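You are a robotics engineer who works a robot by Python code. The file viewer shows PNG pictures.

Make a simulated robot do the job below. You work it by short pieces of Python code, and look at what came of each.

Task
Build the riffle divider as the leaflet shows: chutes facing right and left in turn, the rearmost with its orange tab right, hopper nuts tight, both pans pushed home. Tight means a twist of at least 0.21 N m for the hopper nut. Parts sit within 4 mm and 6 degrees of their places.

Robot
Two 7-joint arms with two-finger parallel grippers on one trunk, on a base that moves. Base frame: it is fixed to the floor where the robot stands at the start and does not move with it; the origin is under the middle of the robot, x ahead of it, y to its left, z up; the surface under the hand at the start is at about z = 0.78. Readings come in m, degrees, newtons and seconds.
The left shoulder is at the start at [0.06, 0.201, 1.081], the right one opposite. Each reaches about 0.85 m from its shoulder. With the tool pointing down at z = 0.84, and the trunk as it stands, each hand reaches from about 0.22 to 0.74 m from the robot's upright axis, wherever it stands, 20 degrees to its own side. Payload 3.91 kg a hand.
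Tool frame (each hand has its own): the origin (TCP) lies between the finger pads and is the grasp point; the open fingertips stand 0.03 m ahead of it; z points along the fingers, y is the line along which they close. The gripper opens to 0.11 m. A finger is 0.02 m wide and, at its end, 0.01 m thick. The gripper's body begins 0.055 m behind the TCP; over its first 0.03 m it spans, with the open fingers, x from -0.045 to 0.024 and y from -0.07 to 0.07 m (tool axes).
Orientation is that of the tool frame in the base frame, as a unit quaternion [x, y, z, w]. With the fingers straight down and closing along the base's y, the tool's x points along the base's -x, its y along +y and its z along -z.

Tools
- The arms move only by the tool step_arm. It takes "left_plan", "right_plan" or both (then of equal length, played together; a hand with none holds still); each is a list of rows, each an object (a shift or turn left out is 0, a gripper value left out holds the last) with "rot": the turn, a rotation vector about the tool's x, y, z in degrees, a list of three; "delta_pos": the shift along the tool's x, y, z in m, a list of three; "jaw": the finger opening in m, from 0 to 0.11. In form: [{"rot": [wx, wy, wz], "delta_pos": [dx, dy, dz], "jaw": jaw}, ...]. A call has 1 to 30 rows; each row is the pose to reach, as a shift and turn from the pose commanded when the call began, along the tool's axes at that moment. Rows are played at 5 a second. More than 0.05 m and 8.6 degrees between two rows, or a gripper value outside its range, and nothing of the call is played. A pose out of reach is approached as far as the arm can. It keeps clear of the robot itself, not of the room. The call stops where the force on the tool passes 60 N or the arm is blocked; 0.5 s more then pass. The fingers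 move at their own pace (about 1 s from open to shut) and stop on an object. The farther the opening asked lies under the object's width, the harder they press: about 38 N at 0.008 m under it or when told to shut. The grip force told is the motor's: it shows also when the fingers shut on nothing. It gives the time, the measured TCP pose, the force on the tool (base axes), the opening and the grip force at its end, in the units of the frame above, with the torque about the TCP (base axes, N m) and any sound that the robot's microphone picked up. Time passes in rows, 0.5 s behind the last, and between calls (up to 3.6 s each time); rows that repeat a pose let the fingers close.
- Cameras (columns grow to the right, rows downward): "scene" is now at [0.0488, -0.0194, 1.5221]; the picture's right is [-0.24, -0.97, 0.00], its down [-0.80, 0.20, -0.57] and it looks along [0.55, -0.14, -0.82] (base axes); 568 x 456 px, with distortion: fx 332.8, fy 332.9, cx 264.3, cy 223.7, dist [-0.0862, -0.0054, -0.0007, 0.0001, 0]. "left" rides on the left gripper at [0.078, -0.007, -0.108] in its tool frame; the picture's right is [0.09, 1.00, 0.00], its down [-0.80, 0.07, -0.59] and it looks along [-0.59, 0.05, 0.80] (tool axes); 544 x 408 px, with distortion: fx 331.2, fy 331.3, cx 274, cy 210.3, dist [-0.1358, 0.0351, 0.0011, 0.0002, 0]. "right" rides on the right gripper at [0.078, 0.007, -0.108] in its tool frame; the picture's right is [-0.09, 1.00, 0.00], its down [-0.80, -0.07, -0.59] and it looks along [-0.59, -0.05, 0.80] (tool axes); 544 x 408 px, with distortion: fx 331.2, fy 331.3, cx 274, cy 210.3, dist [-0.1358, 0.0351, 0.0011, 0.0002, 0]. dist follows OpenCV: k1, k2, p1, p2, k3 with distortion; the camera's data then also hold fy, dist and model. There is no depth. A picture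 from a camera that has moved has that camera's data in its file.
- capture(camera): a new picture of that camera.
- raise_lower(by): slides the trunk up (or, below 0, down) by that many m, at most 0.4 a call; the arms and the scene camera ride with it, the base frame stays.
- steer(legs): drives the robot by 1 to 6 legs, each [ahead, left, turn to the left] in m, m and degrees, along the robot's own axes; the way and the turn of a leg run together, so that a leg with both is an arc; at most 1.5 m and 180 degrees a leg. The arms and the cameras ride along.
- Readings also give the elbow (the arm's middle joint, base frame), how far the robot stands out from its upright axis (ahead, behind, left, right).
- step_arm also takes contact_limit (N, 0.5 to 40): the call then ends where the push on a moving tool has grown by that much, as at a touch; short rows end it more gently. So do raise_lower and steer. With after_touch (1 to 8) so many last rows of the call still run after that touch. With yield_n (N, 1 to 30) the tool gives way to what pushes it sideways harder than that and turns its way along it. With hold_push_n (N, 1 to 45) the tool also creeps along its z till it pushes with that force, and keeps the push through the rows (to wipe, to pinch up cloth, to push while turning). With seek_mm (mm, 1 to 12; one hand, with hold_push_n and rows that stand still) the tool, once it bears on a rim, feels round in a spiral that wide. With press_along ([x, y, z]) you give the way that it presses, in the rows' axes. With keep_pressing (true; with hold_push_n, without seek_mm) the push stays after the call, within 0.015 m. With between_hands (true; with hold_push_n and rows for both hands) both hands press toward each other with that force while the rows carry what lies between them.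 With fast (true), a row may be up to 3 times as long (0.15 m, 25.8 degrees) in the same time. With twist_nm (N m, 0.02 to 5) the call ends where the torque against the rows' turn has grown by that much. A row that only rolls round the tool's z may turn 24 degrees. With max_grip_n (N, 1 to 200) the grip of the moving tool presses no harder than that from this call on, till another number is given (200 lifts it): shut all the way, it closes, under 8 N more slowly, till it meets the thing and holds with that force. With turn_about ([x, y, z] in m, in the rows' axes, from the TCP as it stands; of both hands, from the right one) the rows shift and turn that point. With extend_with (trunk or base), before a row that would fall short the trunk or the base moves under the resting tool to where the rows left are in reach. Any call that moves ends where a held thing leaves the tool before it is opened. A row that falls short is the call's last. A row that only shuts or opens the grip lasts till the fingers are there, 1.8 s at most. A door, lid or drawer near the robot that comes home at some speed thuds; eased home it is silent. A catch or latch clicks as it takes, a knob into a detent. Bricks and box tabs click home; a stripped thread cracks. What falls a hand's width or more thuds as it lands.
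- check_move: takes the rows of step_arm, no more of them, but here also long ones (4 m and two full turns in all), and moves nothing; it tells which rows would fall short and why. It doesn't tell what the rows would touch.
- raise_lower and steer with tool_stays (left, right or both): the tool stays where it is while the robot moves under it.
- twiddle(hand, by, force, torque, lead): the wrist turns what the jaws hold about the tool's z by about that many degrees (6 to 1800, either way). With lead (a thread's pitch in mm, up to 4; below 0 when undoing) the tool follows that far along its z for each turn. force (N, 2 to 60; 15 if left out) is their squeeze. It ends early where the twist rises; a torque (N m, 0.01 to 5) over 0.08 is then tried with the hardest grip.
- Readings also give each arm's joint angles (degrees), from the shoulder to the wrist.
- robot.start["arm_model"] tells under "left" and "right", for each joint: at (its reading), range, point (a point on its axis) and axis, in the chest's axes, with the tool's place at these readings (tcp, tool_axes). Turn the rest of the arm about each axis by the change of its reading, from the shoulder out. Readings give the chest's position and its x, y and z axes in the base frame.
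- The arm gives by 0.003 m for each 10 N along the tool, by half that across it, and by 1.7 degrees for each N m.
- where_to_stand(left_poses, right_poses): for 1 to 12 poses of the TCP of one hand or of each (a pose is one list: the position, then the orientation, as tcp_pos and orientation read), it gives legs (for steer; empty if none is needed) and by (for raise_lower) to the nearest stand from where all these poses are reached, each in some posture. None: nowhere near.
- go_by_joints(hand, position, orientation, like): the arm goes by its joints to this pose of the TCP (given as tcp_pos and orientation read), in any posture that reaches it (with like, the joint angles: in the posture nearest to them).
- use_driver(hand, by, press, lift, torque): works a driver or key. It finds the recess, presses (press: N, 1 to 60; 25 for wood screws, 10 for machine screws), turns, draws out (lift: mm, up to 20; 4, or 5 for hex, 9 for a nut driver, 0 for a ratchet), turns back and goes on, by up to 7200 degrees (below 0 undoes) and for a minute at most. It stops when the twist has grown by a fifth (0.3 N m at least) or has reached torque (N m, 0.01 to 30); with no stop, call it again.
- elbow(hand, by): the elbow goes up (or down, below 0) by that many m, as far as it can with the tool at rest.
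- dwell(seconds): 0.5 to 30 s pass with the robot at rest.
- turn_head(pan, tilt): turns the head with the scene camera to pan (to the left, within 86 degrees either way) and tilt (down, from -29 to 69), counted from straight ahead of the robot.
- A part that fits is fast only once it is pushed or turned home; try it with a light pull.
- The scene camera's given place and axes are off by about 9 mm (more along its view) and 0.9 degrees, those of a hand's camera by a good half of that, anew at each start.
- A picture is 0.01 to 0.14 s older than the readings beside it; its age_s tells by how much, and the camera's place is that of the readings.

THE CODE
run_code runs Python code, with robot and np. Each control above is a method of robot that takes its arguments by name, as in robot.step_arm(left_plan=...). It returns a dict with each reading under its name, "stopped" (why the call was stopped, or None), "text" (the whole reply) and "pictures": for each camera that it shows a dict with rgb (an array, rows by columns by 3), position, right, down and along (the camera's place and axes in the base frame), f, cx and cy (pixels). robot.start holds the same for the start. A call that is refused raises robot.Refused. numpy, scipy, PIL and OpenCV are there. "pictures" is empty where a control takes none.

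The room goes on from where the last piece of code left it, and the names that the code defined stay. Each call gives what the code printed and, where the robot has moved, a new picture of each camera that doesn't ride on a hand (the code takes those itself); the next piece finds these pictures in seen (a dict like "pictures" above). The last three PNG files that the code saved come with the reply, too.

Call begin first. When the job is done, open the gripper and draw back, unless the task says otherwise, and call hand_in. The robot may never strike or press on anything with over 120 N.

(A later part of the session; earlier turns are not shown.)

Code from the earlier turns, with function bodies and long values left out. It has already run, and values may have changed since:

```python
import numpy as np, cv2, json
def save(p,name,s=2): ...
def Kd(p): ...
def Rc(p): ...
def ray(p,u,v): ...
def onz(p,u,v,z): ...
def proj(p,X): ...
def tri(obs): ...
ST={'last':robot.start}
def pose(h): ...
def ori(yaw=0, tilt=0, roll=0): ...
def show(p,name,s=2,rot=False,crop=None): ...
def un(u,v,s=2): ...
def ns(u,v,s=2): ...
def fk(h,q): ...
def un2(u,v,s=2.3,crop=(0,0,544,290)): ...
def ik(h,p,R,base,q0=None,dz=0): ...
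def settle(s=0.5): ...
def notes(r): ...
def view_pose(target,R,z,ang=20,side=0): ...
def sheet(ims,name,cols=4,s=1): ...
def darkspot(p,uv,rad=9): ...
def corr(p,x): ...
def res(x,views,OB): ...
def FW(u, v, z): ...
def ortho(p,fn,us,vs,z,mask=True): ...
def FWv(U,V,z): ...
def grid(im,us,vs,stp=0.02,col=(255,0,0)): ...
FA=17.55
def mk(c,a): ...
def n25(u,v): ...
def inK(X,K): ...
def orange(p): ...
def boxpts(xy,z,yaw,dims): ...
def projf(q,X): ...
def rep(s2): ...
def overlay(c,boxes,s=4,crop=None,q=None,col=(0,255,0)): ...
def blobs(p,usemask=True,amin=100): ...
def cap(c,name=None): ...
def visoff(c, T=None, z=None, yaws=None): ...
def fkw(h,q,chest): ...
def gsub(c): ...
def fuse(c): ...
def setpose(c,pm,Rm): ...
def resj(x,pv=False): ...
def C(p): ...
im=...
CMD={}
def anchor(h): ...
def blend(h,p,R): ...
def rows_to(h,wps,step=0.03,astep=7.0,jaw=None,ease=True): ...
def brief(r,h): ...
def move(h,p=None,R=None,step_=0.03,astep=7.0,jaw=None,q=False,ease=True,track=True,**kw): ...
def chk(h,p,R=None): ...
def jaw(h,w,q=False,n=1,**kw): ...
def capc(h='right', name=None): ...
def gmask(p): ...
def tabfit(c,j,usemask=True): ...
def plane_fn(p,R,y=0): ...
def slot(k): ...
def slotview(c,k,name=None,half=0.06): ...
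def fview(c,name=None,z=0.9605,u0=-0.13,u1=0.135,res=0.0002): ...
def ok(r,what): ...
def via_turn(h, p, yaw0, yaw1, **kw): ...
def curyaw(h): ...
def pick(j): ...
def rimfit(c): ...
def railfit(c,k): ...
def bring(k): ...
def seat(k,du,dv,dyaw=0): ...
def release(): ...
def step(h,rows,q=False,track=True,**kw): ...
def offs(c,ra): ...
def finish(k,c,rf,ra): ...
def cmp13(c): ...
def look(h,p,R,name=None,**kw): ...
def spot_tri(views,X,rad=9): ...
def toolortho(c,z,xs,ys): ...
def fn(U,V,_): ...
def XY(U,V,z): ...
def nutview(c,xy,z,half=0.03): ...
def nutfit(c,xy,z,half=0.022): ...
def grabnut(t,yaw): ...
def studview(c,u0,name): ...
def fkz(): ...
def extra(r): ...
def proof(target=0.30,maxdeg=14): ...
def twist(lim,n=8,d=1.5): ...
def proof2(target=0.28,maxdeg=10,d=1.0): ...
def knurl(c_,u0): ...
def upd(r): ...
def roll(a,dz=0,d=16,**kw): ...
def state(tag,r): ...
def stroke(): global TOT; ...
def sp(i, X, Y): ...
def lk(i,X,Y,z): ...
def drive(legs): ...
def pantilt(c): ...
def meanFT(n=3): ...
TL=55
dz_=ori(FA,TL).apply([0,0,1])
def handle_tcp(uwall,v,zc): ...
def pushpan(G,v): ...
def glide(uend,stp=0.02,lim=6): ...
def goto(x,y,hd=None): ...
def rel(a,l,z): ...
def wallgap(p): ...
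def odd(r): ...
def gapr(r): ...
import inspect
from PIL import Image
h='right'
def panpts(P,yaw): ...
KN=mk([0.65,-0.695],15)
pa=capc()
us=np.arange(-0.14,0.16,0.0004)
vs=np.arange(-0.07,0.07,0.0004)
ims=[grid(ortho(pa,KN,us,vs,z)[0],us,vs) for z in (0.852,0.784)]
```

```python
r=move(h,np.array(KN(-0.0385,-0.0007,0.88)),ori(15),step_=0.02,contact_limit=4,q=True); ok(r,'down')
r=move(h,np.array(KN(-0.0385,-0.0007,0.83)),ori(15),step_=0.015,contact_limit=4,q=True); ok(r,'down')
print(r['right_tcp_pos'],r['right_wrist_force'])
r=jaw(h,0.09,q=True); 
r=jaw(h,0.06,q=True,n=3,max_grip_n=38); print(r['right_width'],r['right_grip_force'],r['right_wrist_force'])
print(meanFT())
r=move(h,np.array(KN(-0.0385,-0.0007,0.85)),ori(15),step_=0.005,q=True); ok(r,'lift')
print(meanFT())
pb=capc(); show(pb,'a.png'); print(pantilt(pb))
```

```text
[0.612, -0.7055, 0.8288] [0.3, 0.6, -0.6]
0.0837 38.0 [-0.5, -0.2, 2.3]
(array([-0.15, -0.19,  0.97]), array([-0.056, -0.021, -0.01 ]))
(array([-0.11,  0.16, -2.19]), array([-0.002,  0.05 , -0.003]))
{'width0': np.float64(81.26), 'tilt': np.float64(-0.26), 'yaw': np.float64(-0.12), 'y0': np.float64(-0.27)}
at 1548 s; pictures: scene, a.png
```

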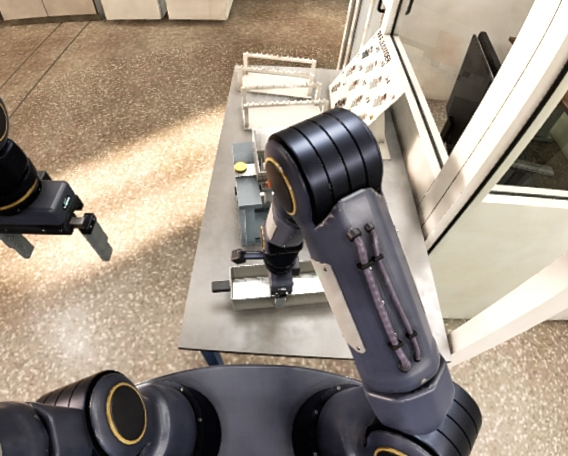

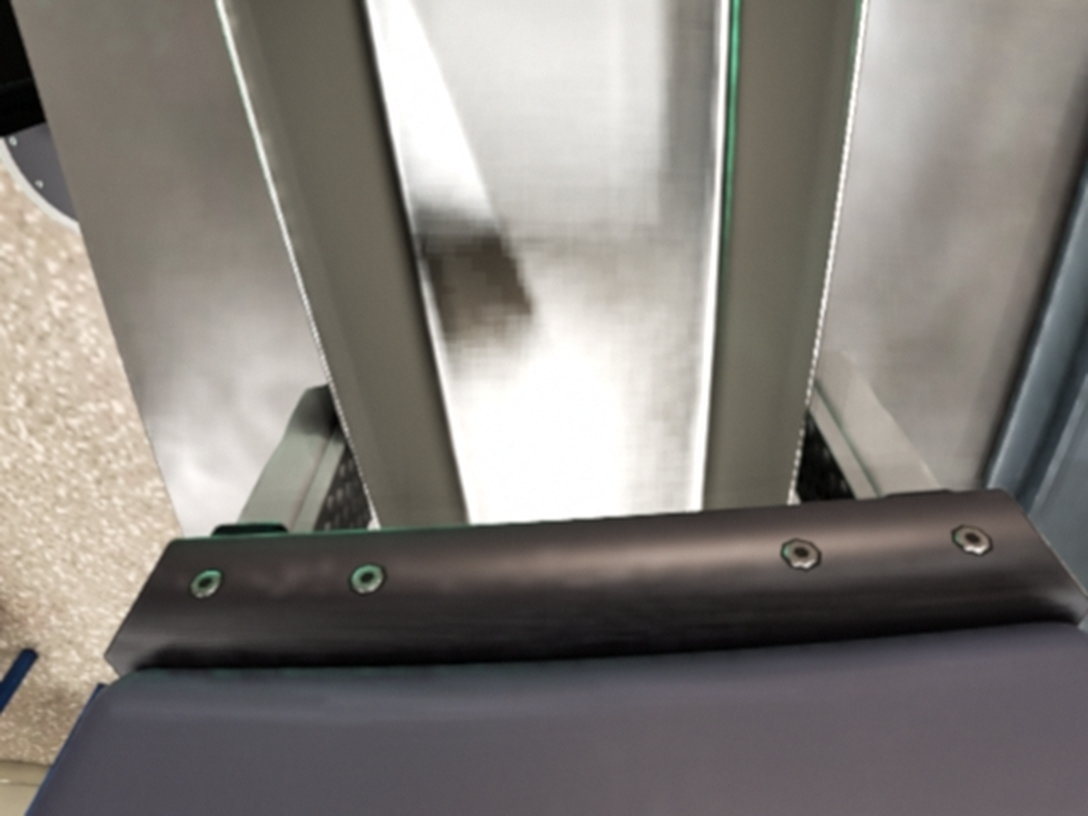

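```python
r=move(h,np.array([0.66,-0.715,0.93]),ori(30),step_=0.02,astep=4,contact_limit=6,q=True); ok(r,'lift'); print(r['right_joint angles'],r['right_elbow'])
r=goto(0.62,-1.29,95)
r=ST['last']; print(r['robot x, y, heading'],r['right_tcp_pos'],r['right_width'],r['stands out'])
r=robot.turn_head(pan=60,tilt=50); upd(r)
```

```text
[-47.0, 45.7, -33.5, 118.8, 9.2, 28.5, 81.2] [0.7137, -0.8527, 1.408]
drive None [0.615, -1.2898, 94.8] [] [0.432, 0.287, 0.344, 0.299]
[0.615, -1.2898, 94.8] [0.6724, -0.9148, 0.9297] 0.0837 [0.432, 0.287, 0.344, 0.299]
at 1555 s; pictures: scene
```

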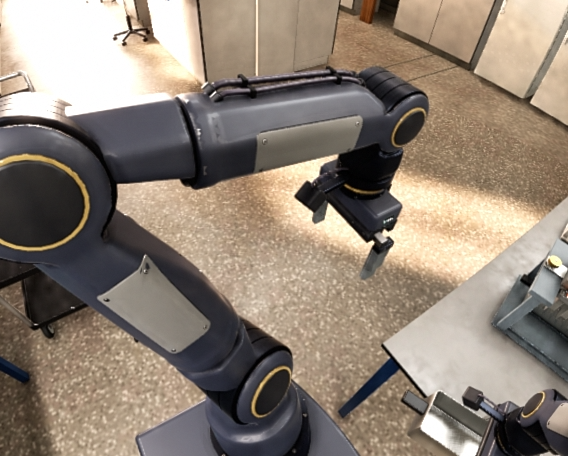

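```python
r=goto(0.22,-1.29,70)
r=ST['last']; print(r['robot x, y, heading'],r['right_tcp_pos'],r['right_width'],r['stands out'])
r=goto(-0.06,-1.0,35)
r=ST['last']; print(r['robot x, y, heading'],r['right_tcp_pos'],r['right_width'],r['stands out'])
r=robot.turn_head(pan=20,tilt=50); upd(r)
```

```text
drive None [0.2161, -1.2906, 70.0] [] [0.432, 0.287, 0.344, 0.298]
[0.2161, -1.2906, 70.0] [0.4277, -0.9702, 0.9306] 0.0837 [0.432, 0.287, 0.344, 0.298]
drive None [-0.0548, -1.0006, 34.2] [] [0.432, 0.287, 0.344, 0.299]
[-0.0548, -1.0006, 34.2] [0.3037, -0.8625, 0.9309] 0.0837 [0.432, 0.287, 0.344, 0.299]
at 1565 s; pictures: scene
```

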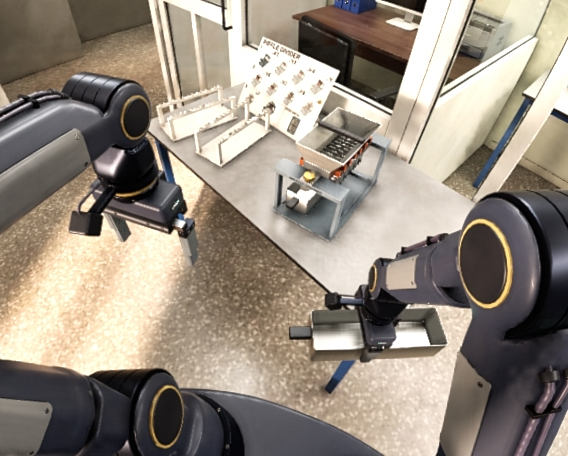

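```python
r=goto(-0.195,-0.538,5)
r=ST['last']; print(r['robot x, y, heading'],r['right_tcp_pos'],r['right_width'],r['stands out'],r['right_joint angles'],r['chest position'])
r=robot.turn_head(pan=0,tilt=50); upd(r)
print(CMD[h][0],curyaw(h))
print(np.round(FW(-0.42,-0.046,0.9),3))
```

```text
drive None [-0.1933, -0.5323, 5.0] [] [0.432, 0.287, 0.344, 0.299]
[-0.1933, -0.5323, 5.0] [0.1788, -0.5855, 0.9302] 0.0837 [0.432, 0.287, 0.344, 0.299] [-47.0, 45.6, -33.4, 118.9, 9.2, 28.5, 81.2] [-0.1971, -0.5309, 1.1273]
[ 0.1788 -0.5855  0.9302] -64.01081791780784
[ 0.248 -0.596  0.9  ]
at 1570 s; pictures: scene
```

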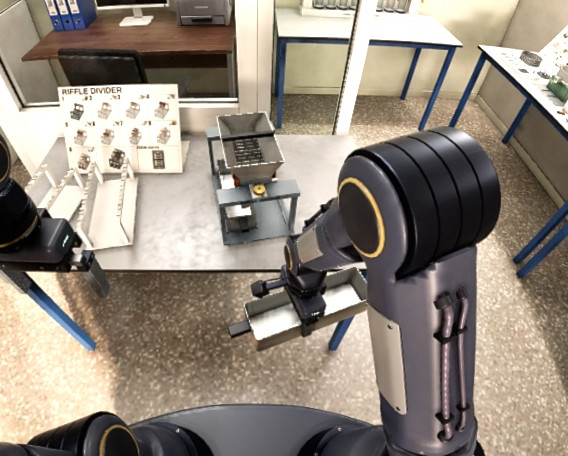

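```python
r=via_turn(h,np.array(FW(-0.42,-0.046,0.92)),curyaw(h),FA,q=True,astep=5)
r=ST['last']; print(r['stopped'],r['right_tcp_pos'],r['right_joint angles'],r['right_elbow'],r['right_width'])
r=move(h,np.array(FW(-0.40,-0.046,0.87)),ori(FA,0.0),step_=0.015,contact_limit=4,q=True); ok(r,'down')
settle(0.5)
print(meanFT())
pb=capc(); show(pb,'a.png'); print(pantilt(pb))
s=cap('scene'); show(s,'s.png',s=4,crop=(170,90,370,340))
```

```text
None [0.2501, -0.5957, 0.9202] [-23.9, 46.0, -13.1, 106.3, -18.3, 34.8, 17.3] [0.0982, -0.6977, 1.3849] 0.0837
(array([ 0.02,  0.08, -2.5 ]), array([0.012, 0.017, 0.01 ]))
{'width0': np.float64(81.48), 'tilt': np.float64(-0.42), 'yaw': np.float64(-0.03), 'y0': np.float64(-0.32)}
at 1579 s; pictures: scene, a.png, s.png
```

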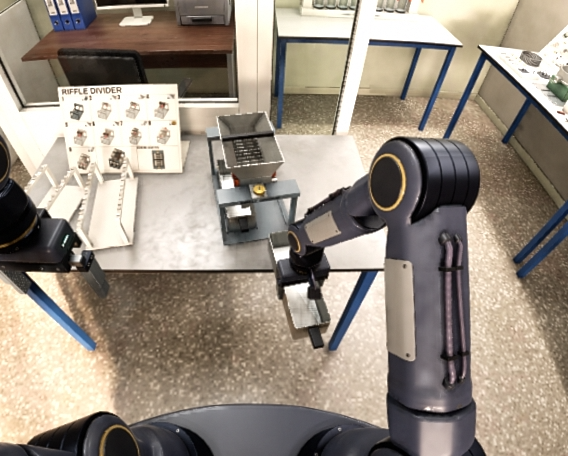

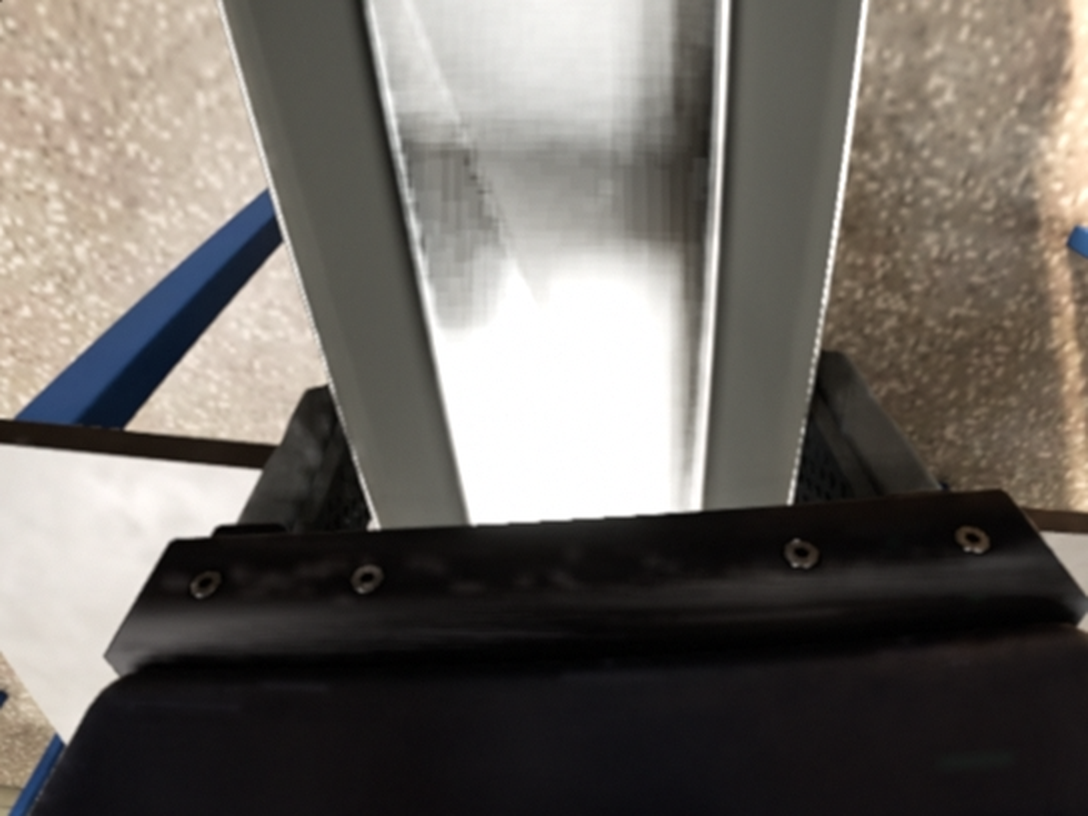

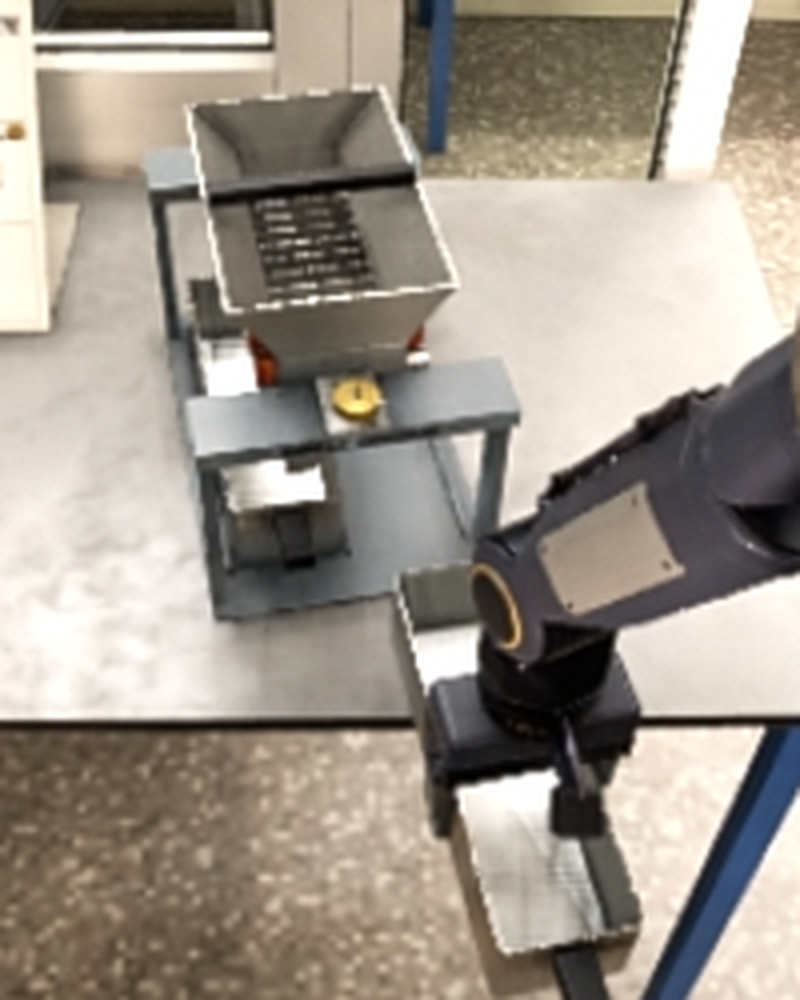

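```python
v2=-0.0455
r=move(h,np.array(FW(-0.365,v2,0.8405)),ori(FA,0.7),step_=0.01,contact_limit=3,q=True); ok(r,'down')
print(inK(np.array(r['right_tcp_pos']),FW))
for u in [-0.325,-0.305,-0.285]:
    r=move(h,np.array(FW(u,v2,0.8400)),ori(FA,0.7),step_=0.004,contact_limit=3,q=True)
    print(u,r['stopped'],inK(np.array(r['right_tcp_pos']),FW),meanFT())
    if r['stopped']: break
s=cap('scene'); show(s,'s.png',s=4,crop=(170,90,370,340))
```

```text
[-0.3661 -0.045   0.841 ]
-0.325 None [-0.3259 -0.045   0.8402] (array([ 0.01, -0.01, -2.56]), array([-0.011,  0.042, -0.003]))
-0.305 None [-0.3061 -0.0457  0.8405] (array([ 0.08, -0.22, -2.32]), array([ 0.005,  0.048, -0.013]))
-0.285 None [-0.2859 -0.0455  0.8411] (array([-0.23, -0.17, -2.19]), array([ 0.026,  0.037, -0.007]))
at 1592 s; pictures: scene, s.png
```

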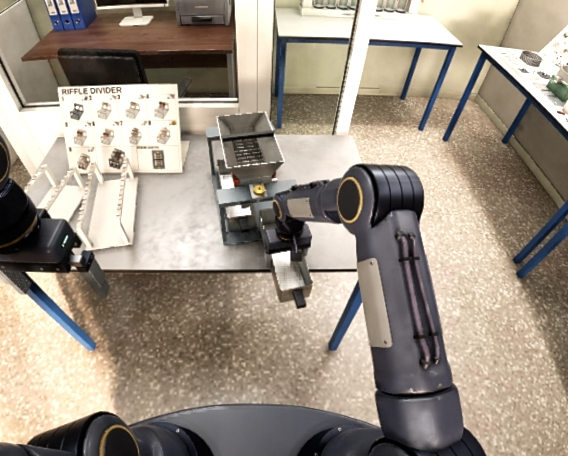

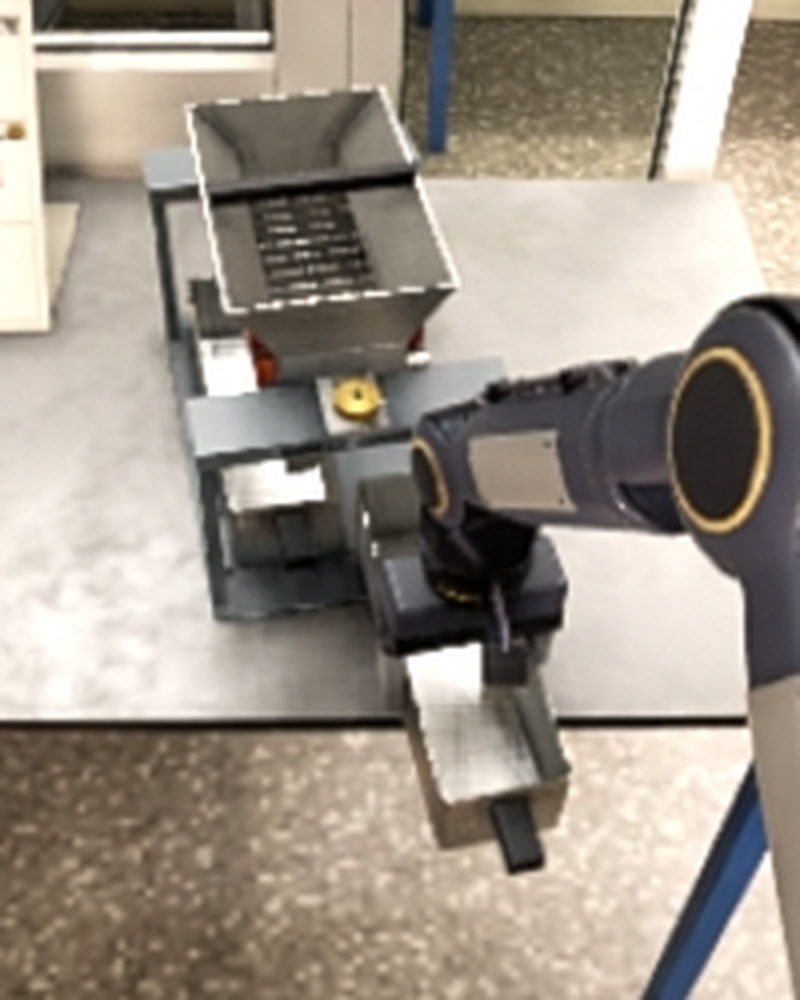

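```python
r=move(h,np.array(FW(-0.246,v2,0.8395)),ori(FA,0.7),step_=0.004,contact_limit=3,q=True); ok(r,'slide')
print(inK(np.array(r['right_tcp_pos']),FW),meanFT())
r=move(h,np.array(FW(-0.246,v2,0.8375)),ori(FA,2.5),step_=0.001,astep=0.5,contact_limit=3,q=True); ok(r,'tilt')
print(inK(np.array(r['right_tcp_pos']),FW),meanFT())
for z in [0.836,0.835,0.834,0.833,0.832,0.831]:
    r=move(h,np.array(FW(-0.246,v2,z)),ori(FA,2.5),step_=0.001,q=True)
    F,T=meanFT(); print(z,inK(np.array(r['right_tcp_pos']),FW),F,T)
    if F[2]>-0.6: break
```

```text
[-0.2452 -0.0459  0.8403] (array([ 0.2 ,  0.05, -2.43]), array([-0.007,  0.055, -0.007]))
[-0.2462 -0.0444  0.8382] (array([ 0.14, -0.01, -2.47]), array([0.009, 0.029, 0.003]))
0.836 [-0.2464 -0.0456  0.8357] [ 0.08 -0.   -2.23] [-0.002  0.025  0.01 ]
0.835 [-0.246  -0.0443  0.8363] [-0.19 -0.1  -2.27] [0.012 0.049 0.007]
0.834 [-0.245  -0.0443  0.8342] [-0.1  -0.01 -2.45] [0.011 0.035 0.003]
0.833 [-0.2464 -0.0456  0.833 ] [-0.17  0.06 -2.3 ] [-0.007  0.055 -0.007]
0.832 [-0.2462 -0.0455  0.8329] [ 0.03 -0.12 -1.35] [ 0.053 -0.041 -0.02 ]
0.831 [-0.2465 -0.0445  0.8325] [-0.95 -0.76  1.37] [ 0.062 -0.191 -0.033]
at 1612 s; pictures: scene
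```

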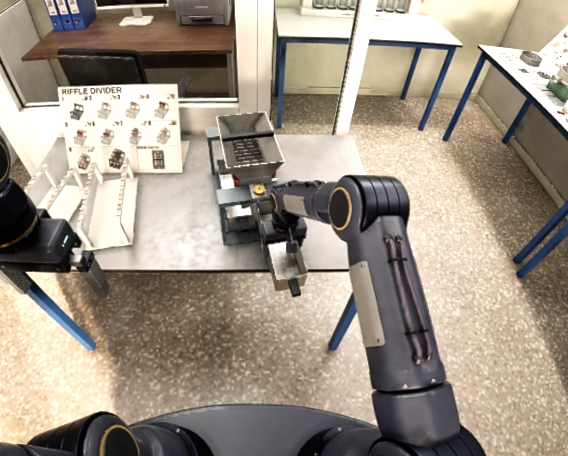

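```python
r=move(h,np.array(FW(-0.246,v2,0.8316)),ori(FA,2.5),step_=0.001,q=True)
r=jaw(h,0.087,q=True); print(r['right_width'],r['right_wrist_force'])
r=jaw(h,0.096,q=True); r=jaw(h,0.104,q=True); print(r['right_width'],r['right_wrist_force'],odd(r) if False else '')
r=move(h,np.array(FW(-0.255,v2,0.915)),ori(FA,0),step_=0.01,contact_limit=3,q=True); ok(r,'up')
r=move(h,np.array(FW(-0.40,v2,0.93)),ori(FA,0),step_=0.02,contact_limit=3,q=True); ok(r,'back')
settle(0.5)
pa=capc(); show(pa,'a.png')
us=np.arange(-0.44,-0.2,0.0003); vs=np.arange(-0.11,0.02,0.0003)
im=grid(ortho(pa,FW,us,vs,0.8275)[0],us,vs); save(im,'o.png') if False else Image.fromarray(im).save('o.png')
print(TL,dz_,handle_tcp(-0.358,v2,0.8235), inK(np.array(handle_tcp(-0.358,v2,0.8235)),FW))
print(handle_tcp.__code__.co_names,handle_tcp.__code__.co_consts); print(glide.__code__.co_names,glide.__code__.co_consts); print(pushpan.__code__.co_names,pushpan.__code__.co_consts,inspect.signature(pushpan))
```

```text
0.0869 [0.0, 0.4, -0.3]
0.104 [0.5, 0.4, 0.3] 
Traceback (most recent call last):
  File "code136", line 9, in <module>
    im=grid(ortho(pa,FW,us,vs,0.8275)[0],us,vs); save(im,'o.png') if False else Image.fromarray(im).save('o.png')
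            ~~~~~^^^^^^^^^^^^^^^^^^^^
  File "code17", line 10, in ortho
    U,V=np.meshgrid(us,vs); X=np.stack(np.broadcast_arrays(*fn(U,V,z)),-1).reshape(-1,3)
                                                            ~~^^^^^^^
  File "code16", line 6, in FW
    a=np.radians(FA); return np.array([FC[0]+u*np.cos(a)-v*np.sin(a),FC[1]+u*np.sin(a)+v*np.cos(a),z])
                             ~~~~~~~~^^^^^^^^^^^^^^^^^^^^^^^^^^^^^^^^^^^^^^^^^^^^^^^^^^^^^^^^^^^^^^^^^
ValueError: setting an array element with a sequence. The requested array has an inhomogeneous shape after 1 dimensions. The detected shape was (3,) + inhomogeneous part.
at 1626 s; pictures: scene, a.png
```

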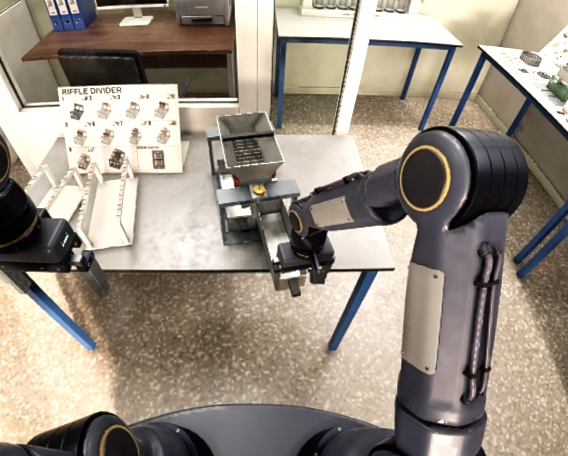

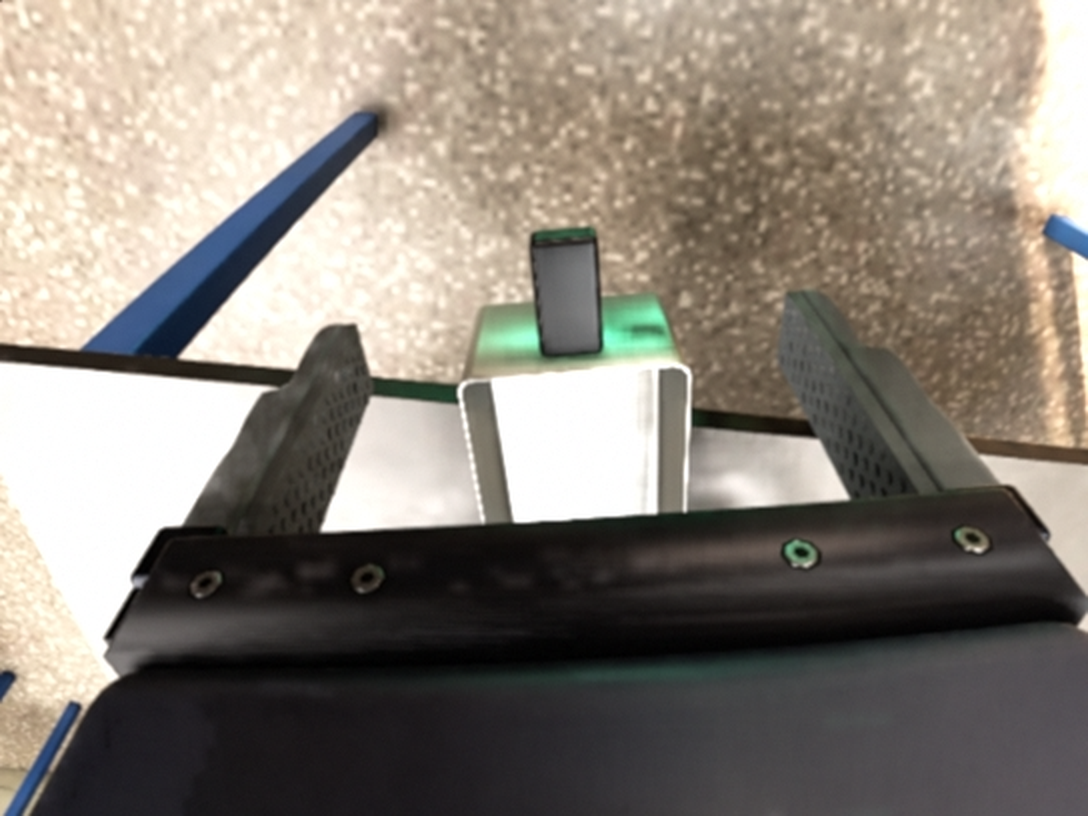

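```python
r=move(h,np.array(FW(-0.44,v2,0.90)),ori(FA,15),step_=0.02,contact_limit=3,q=True); ok(r,'back')
settle(0.5)
pb=capc(); show(pb,'b.png')
us=np.arange(-0.44,-0.3,0.0002); vs=np.arange(-0.10,0.01,0.0002)
ims=[grid(ortho(p,FWv,us,vs,0.8285)[0],us,vs) for p in (pa,pb)]
sheet(ims,'o.png',cols=2)
print(TL,dz_,handle_tcp(-0.358,v2,0.8235), inK(np.array(handle_tcp(-0.358,v2,0.8235)),FW))
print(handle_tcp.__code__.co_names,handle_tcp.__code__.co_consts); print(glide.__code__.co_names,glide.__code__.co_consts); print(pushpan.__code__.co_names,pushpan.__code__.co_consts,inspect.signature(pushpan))
```

```text
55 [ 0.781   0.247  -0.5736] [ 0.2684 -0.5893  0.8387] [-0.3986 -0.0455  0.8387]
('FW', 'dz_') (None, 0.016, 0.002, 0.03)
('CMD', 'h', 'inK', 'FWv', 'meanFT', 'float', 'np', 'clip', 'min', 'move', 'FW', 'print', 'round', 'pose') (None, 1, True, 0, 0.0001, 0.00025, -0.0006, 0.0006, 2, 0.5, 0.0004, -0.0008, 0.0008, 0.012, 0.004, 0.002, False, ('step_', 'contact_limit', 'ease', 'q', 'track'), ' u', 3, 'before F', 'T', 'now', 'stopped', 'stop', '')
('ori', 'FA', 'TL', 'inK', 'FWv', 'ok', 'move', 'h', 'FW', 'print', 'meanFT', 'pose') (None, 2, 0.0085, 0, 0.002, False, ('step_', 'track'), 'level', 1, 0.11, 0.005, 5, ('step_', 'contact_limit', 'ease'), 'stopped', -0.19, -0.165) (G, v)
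at 1629 s; pictures: scene, b.png, o.png
```

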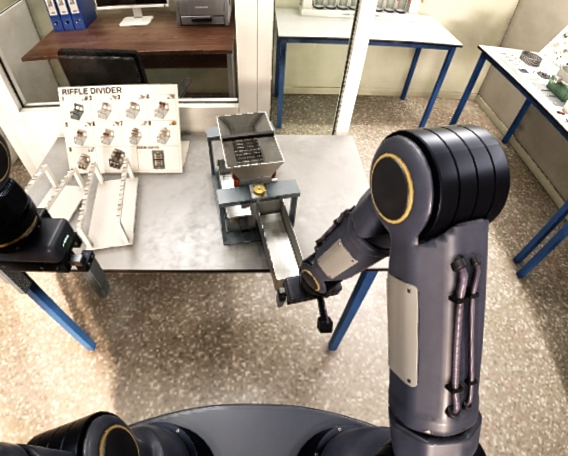

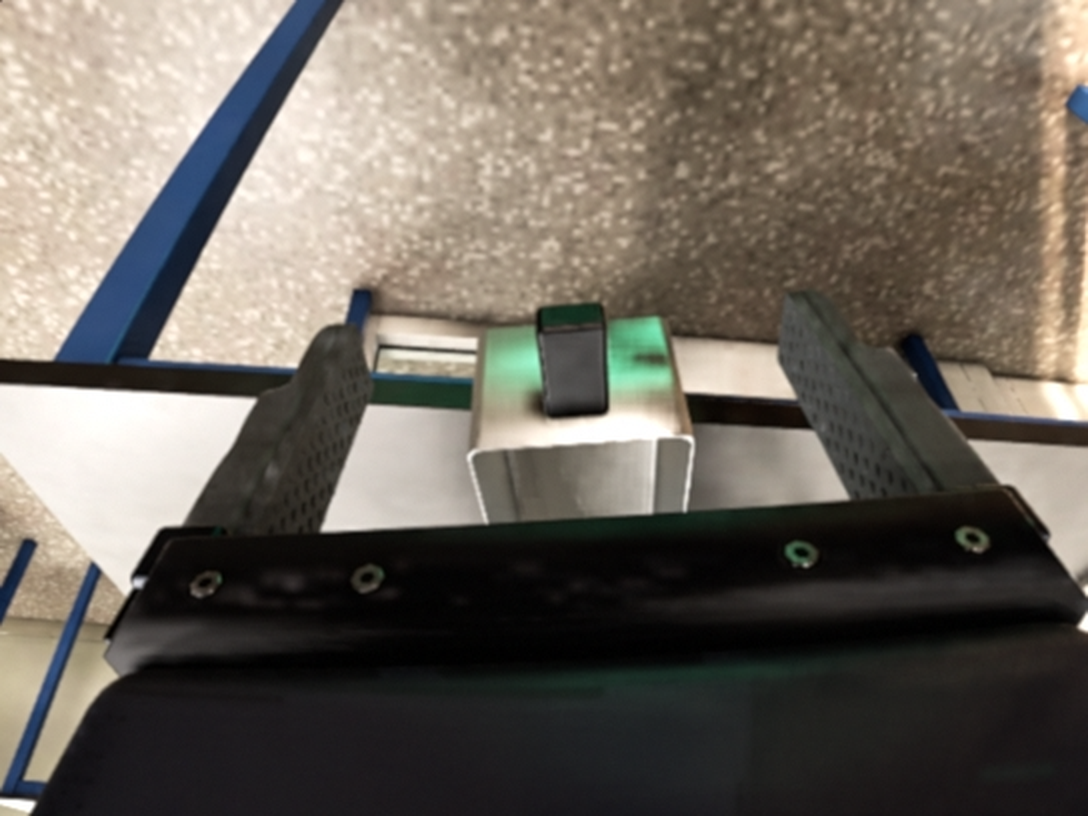

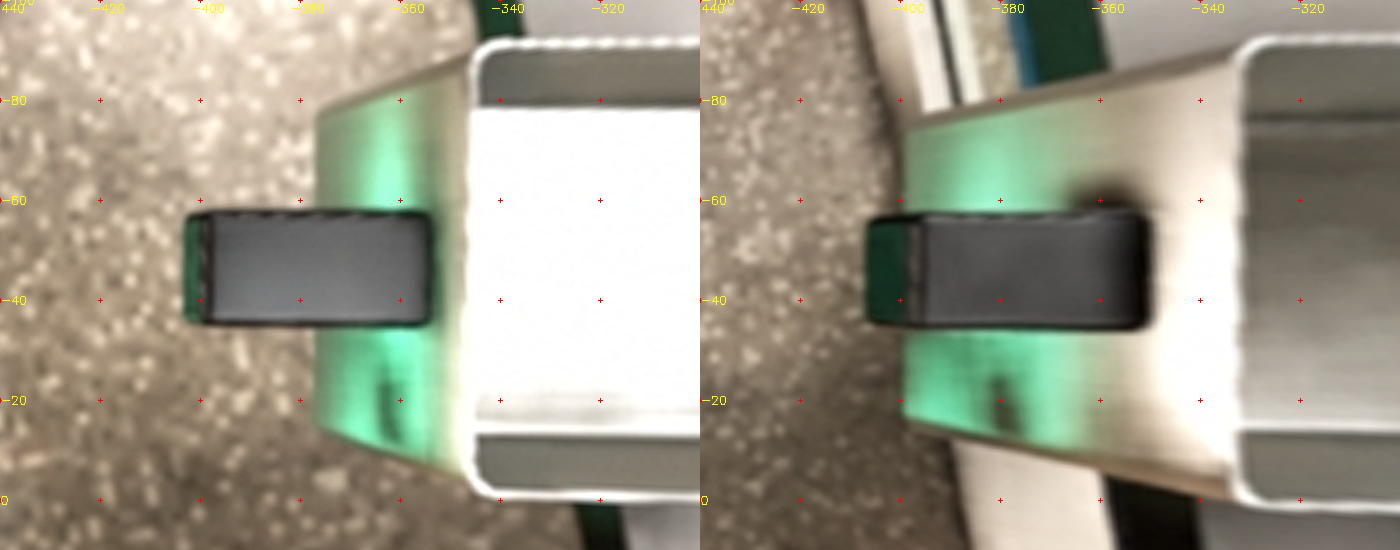

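```python
v2=-0.046
G=np.array(handle_tcp(-0.357,v2,0.826))
Rg=ori(FA,TL)
pre=G-0.06*dz_
print(inK(pre,FW), chk(h,pre,Rg))
r=move(h,pre+np.array([0,0,0.01]),Rg,step_=0.02,astep=6,jaw=0.045,q=True); ok(r,'pre')
print(r['right_joint angles'],r['right_width'])
r=move(h,pre,Rg,step_=0.01,contact_limit=3,q=True); ok(r,'pre')
r=move(h,G,Rg,step_=0.006,contact_limit=3,q=True); ok(r,'G')
settle(0.5)
print(inK(np.array(ST['last']['right_tcp_pos']),FW),meanFT())
pb=capc(); show(pb,'b.png')
s=cap('scene'); show(s,'s.png',s=4,crop=(170,130,370,380))
```

```text
[-0.4467 -0.046   0.8756] every row is in reach
[-44.7, 76.8, -37.3, 138.3, 1.8, -72.0, 24.4] 0.0447
[-0.3976 -0.0475  0.8407] (array([-0.1 ,  0.13, -0.21]), array([-0.006,  0.016,  0.013]))
at 1637 s; pictures: scene, b.png, s.png
```

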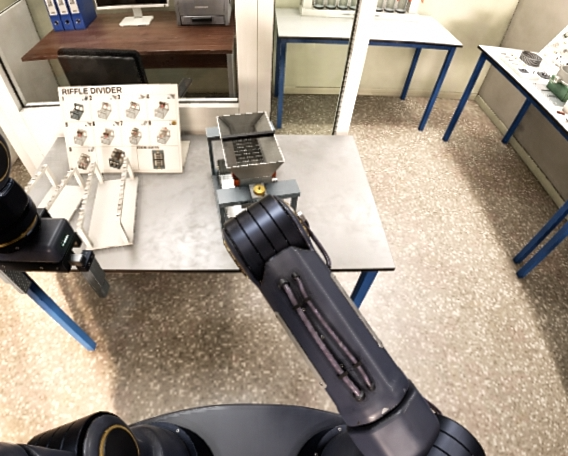

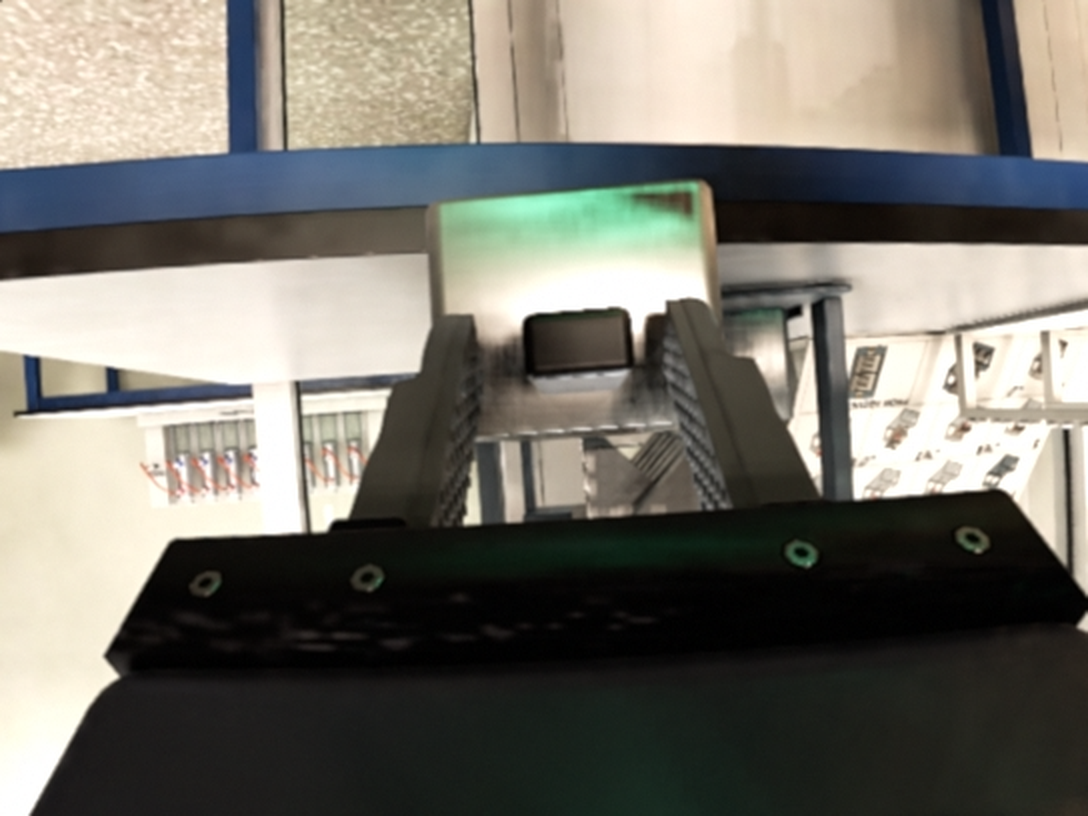

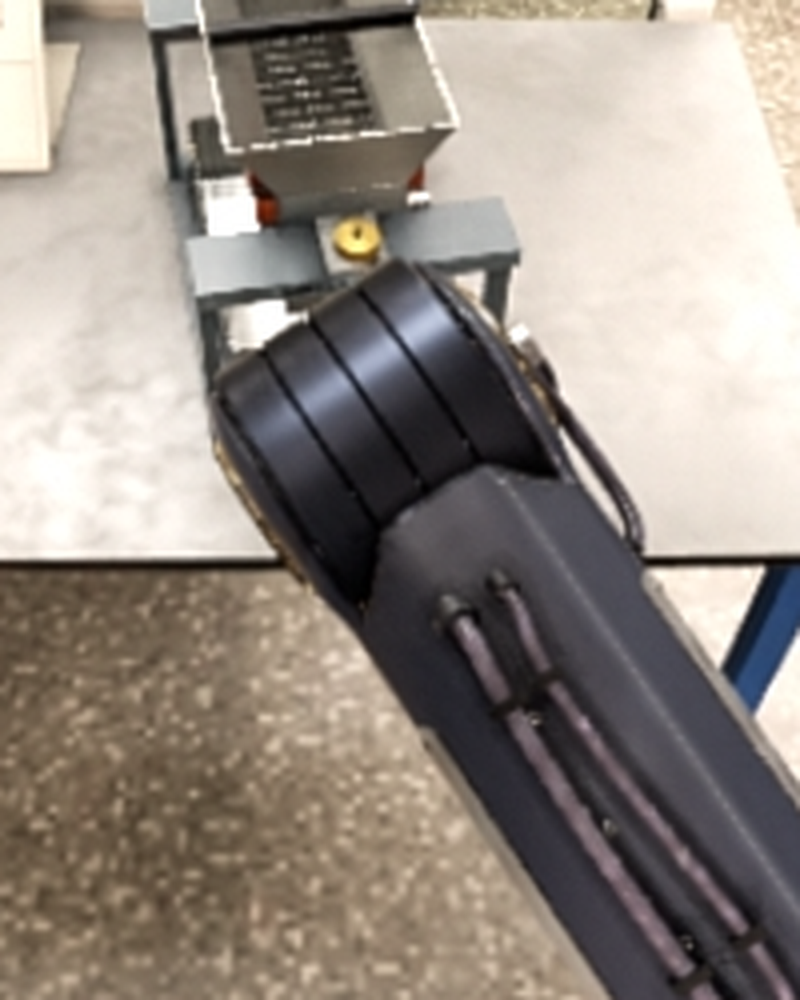

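```python
r=jaw(h,0.028,q=True)
r=jaw(h,0.0,q=True,n=3,max_grip_n=20); print(r['right_width'],r['right_grip_force'],meanFT())
g=inK(CMD[h][0],FW); print(g)
r=move(h,np.array(FW(g[0]+0.001,g[1],g[2]+0.006)),ori(FA,TL-1.6),step_=0.002,q=True,track=False); ok(r,'raise'); print(meanFT())
r=move(h,np.array(FW(g[0]+0.002,g[1],g[2]+0.0112)),ori(FA,TL-3.0),step_=0.002,q=True,track=False); ok(r,'raise'); print(meanFT())
pb=capc(); show(pb,'b.png')
glide(-0.34)
```

```text
0.0236 18.4 (array([ 0.47,  0.37, -0.03]), array([-0.007, -0.012,  0.067]))
[-0.3976 -0.0462  0.8411]
(array([ 0.23, -0.03, -0.9 ]), array([-0.042,  0.066,  0.04 ]))
(array([ 0.32,  0.09, -0.61]), array([0.029, 0.005, 0.023]))
 u -0.376 before F [ 0.78  0.29 -0.73] T [ 0.016 -0.016  0.03 ] now [-0.3742 -0.0479  0.8516] 
 u -0.356 before F [ 0.12  0.13 -0.95] T [0.015 0.079 0.06 ] now [-0.356  -0.0461  0.8523] 
 u -0.34 before F [ 0.51 -0.34 -0.4 ] T [-0.026  0.05  -0.03 ] now [-0.3398 -0.047   0.8536]
at 1652 s; pictures: scene, b.png
```

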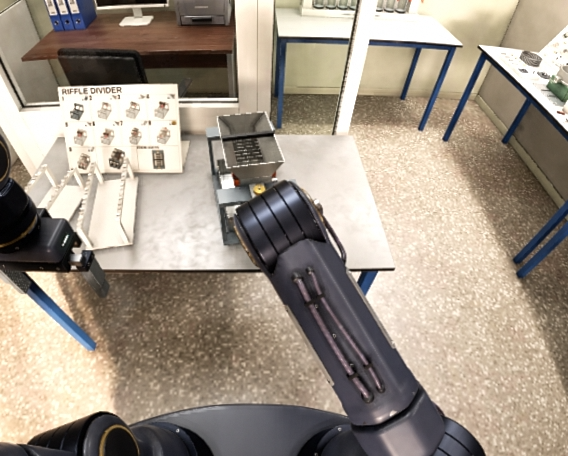

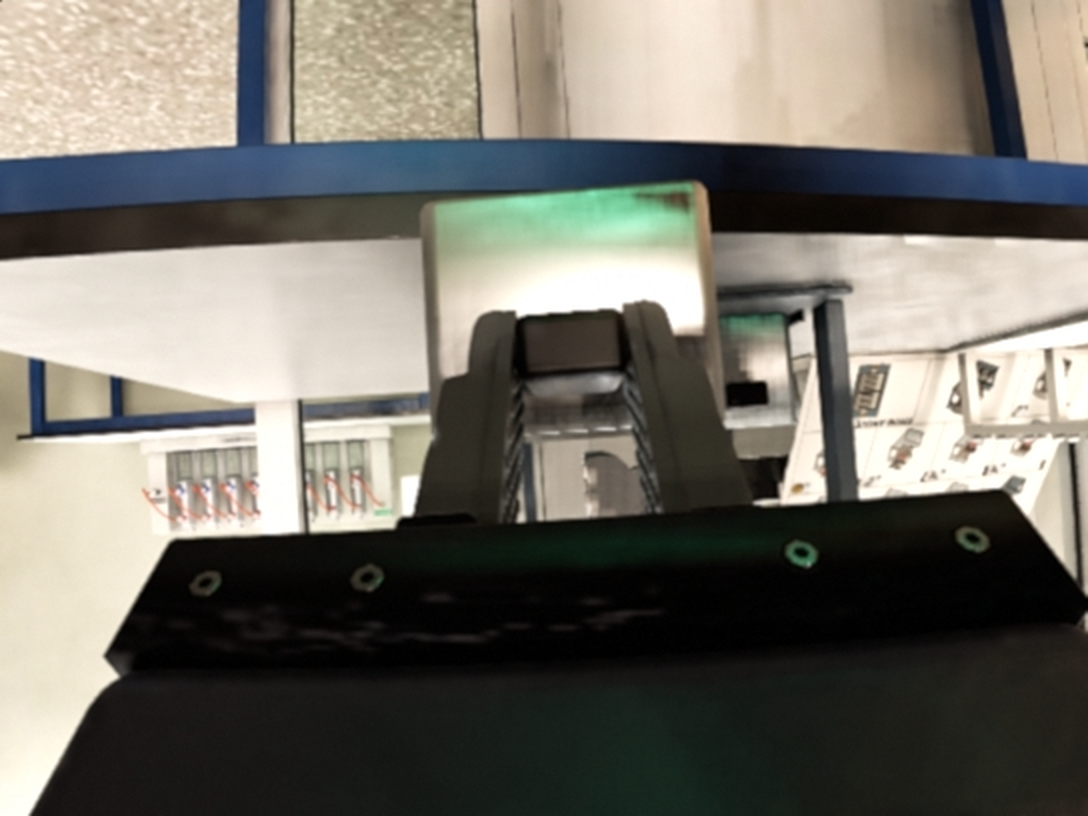

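```python
glide(-0.26)
r=jaw(h,0.032,q=True); print(r['right_width'],meanFT())
pb=capc(); show(pb,'b.png')
```

```text
u -0.32 before F [-0.12 -0.14  0.11] T [0.006 0.051 0.05 ] now [-0.3209 -0.0462  0.8526] 
 u -0.3 before F [-0.94 -0.29  1.1 ] T [-0.025 -0.013  0.01 ] now [-0.3007 -0.0472  0.8534] 
 u -0.28 before F [-0.37 -0.33 -0.77] T [-0.039  0.075  0.03 ] now [-0.2803 -0.0461  0.8528] 
 u -0.26 before F [ 0.09 -0.04 -1.15] T [-0.013  0.025  0.02 ] now [-0.2612 -0.047   0.8538] stop
0.0321 (array([-0.06, -0.01,  0.23]), array([-0.014,  0.011, -0.017]))
at 1663 s; pictures: scene, b.png
```

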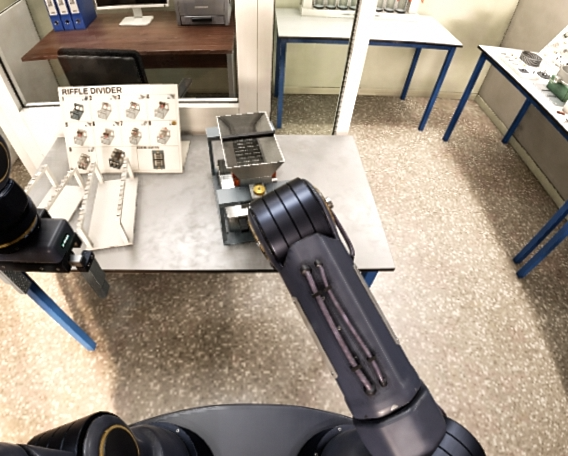

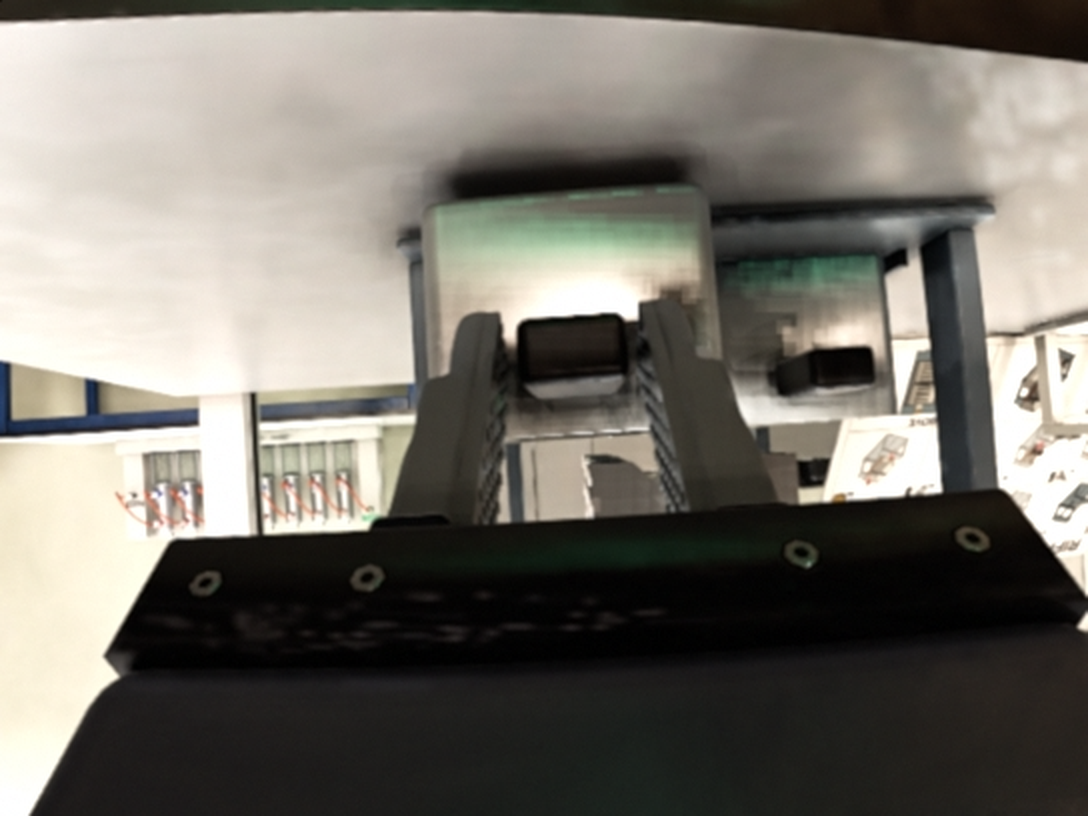

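```python
r=jaw(h,0.0,q=True,n=3,max_grip_n=12); print(r['right_width'],r['right_grip_force'],meanFT())
glide(-0.19)
print(inK(CMD[h][0],FW),meanFT())
pb=capc(); show(pb,'b.png')
```

```text
0.0241 11.2 (array([ 0.46,  0.58, -0.02]), array([0.039, 0.058, 0.03 ]))
 u -0.241 before F [0.65 0.53 0.16] T [0.021 0.067 0.02 ] now [-0.2428 -0.0459  0.8522] 
 u -0.221 before F [-2.07 -0.18  3.38] T [ 0.003  0.01  -0.01 ] now [-0.2211 -0.0462  0.8529] 
 u -0.201 before F [ 0.49  0.55 -0.4 ] T [-0.009 -0.029  0.13 ] now [-0.2038 -0.0467  0.8535] 
 u -0.19 before F [-1.23  1.59 -0.1 ] T [ 0.01  -0.035  0.05 ] now [-0.1915 -0.0461  0.8539] 
[-0.19   -0.0463  0.8551] (array([ 0.3 ,  0.62, -0.02]), array([0.026, 0.114, 0.007]))
at 1677 s; pictures: scene, b.png
```

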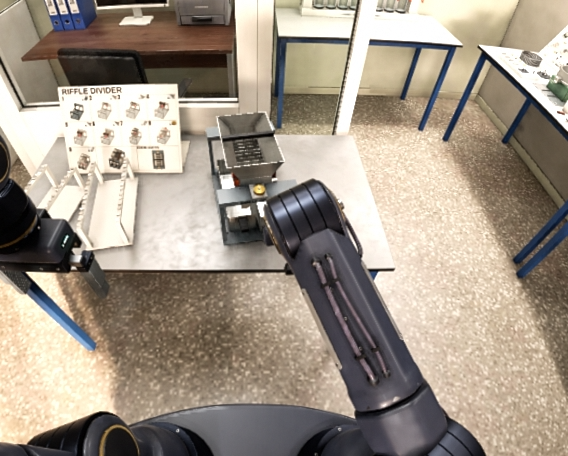

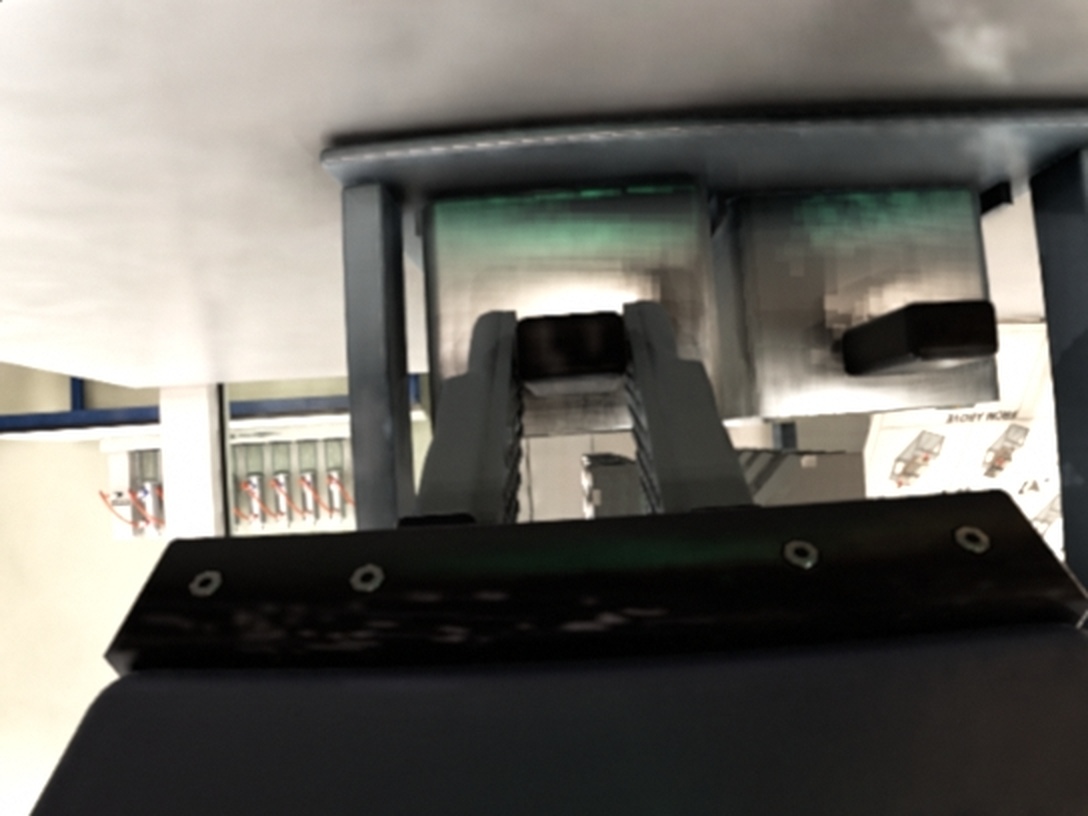

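```python
glide(-0.166,0.012)
print(inK(CMD[h][0],FW),meanFT())
pb=capc(); show(pb,'b.png')
```

```text
u -0.178 before F [0.43 1.08 0.12] T [0.03  0.095 0.05 ] now [-0.1779 -0.0471  0.8541] 
 u -0.166 before F [ 0.01  1.5  -0.48] T [ 0.048 -0.015  0.05 ] now [-0.1745 -0.0468  0.8527] stop
[-0.1745 -0.0468  0.8527] (array([-1.35,  1.65, -0.25]), array([ 0.059,  0.097, -0.017]))
at 1683 s; pictures: scene, b.png
```

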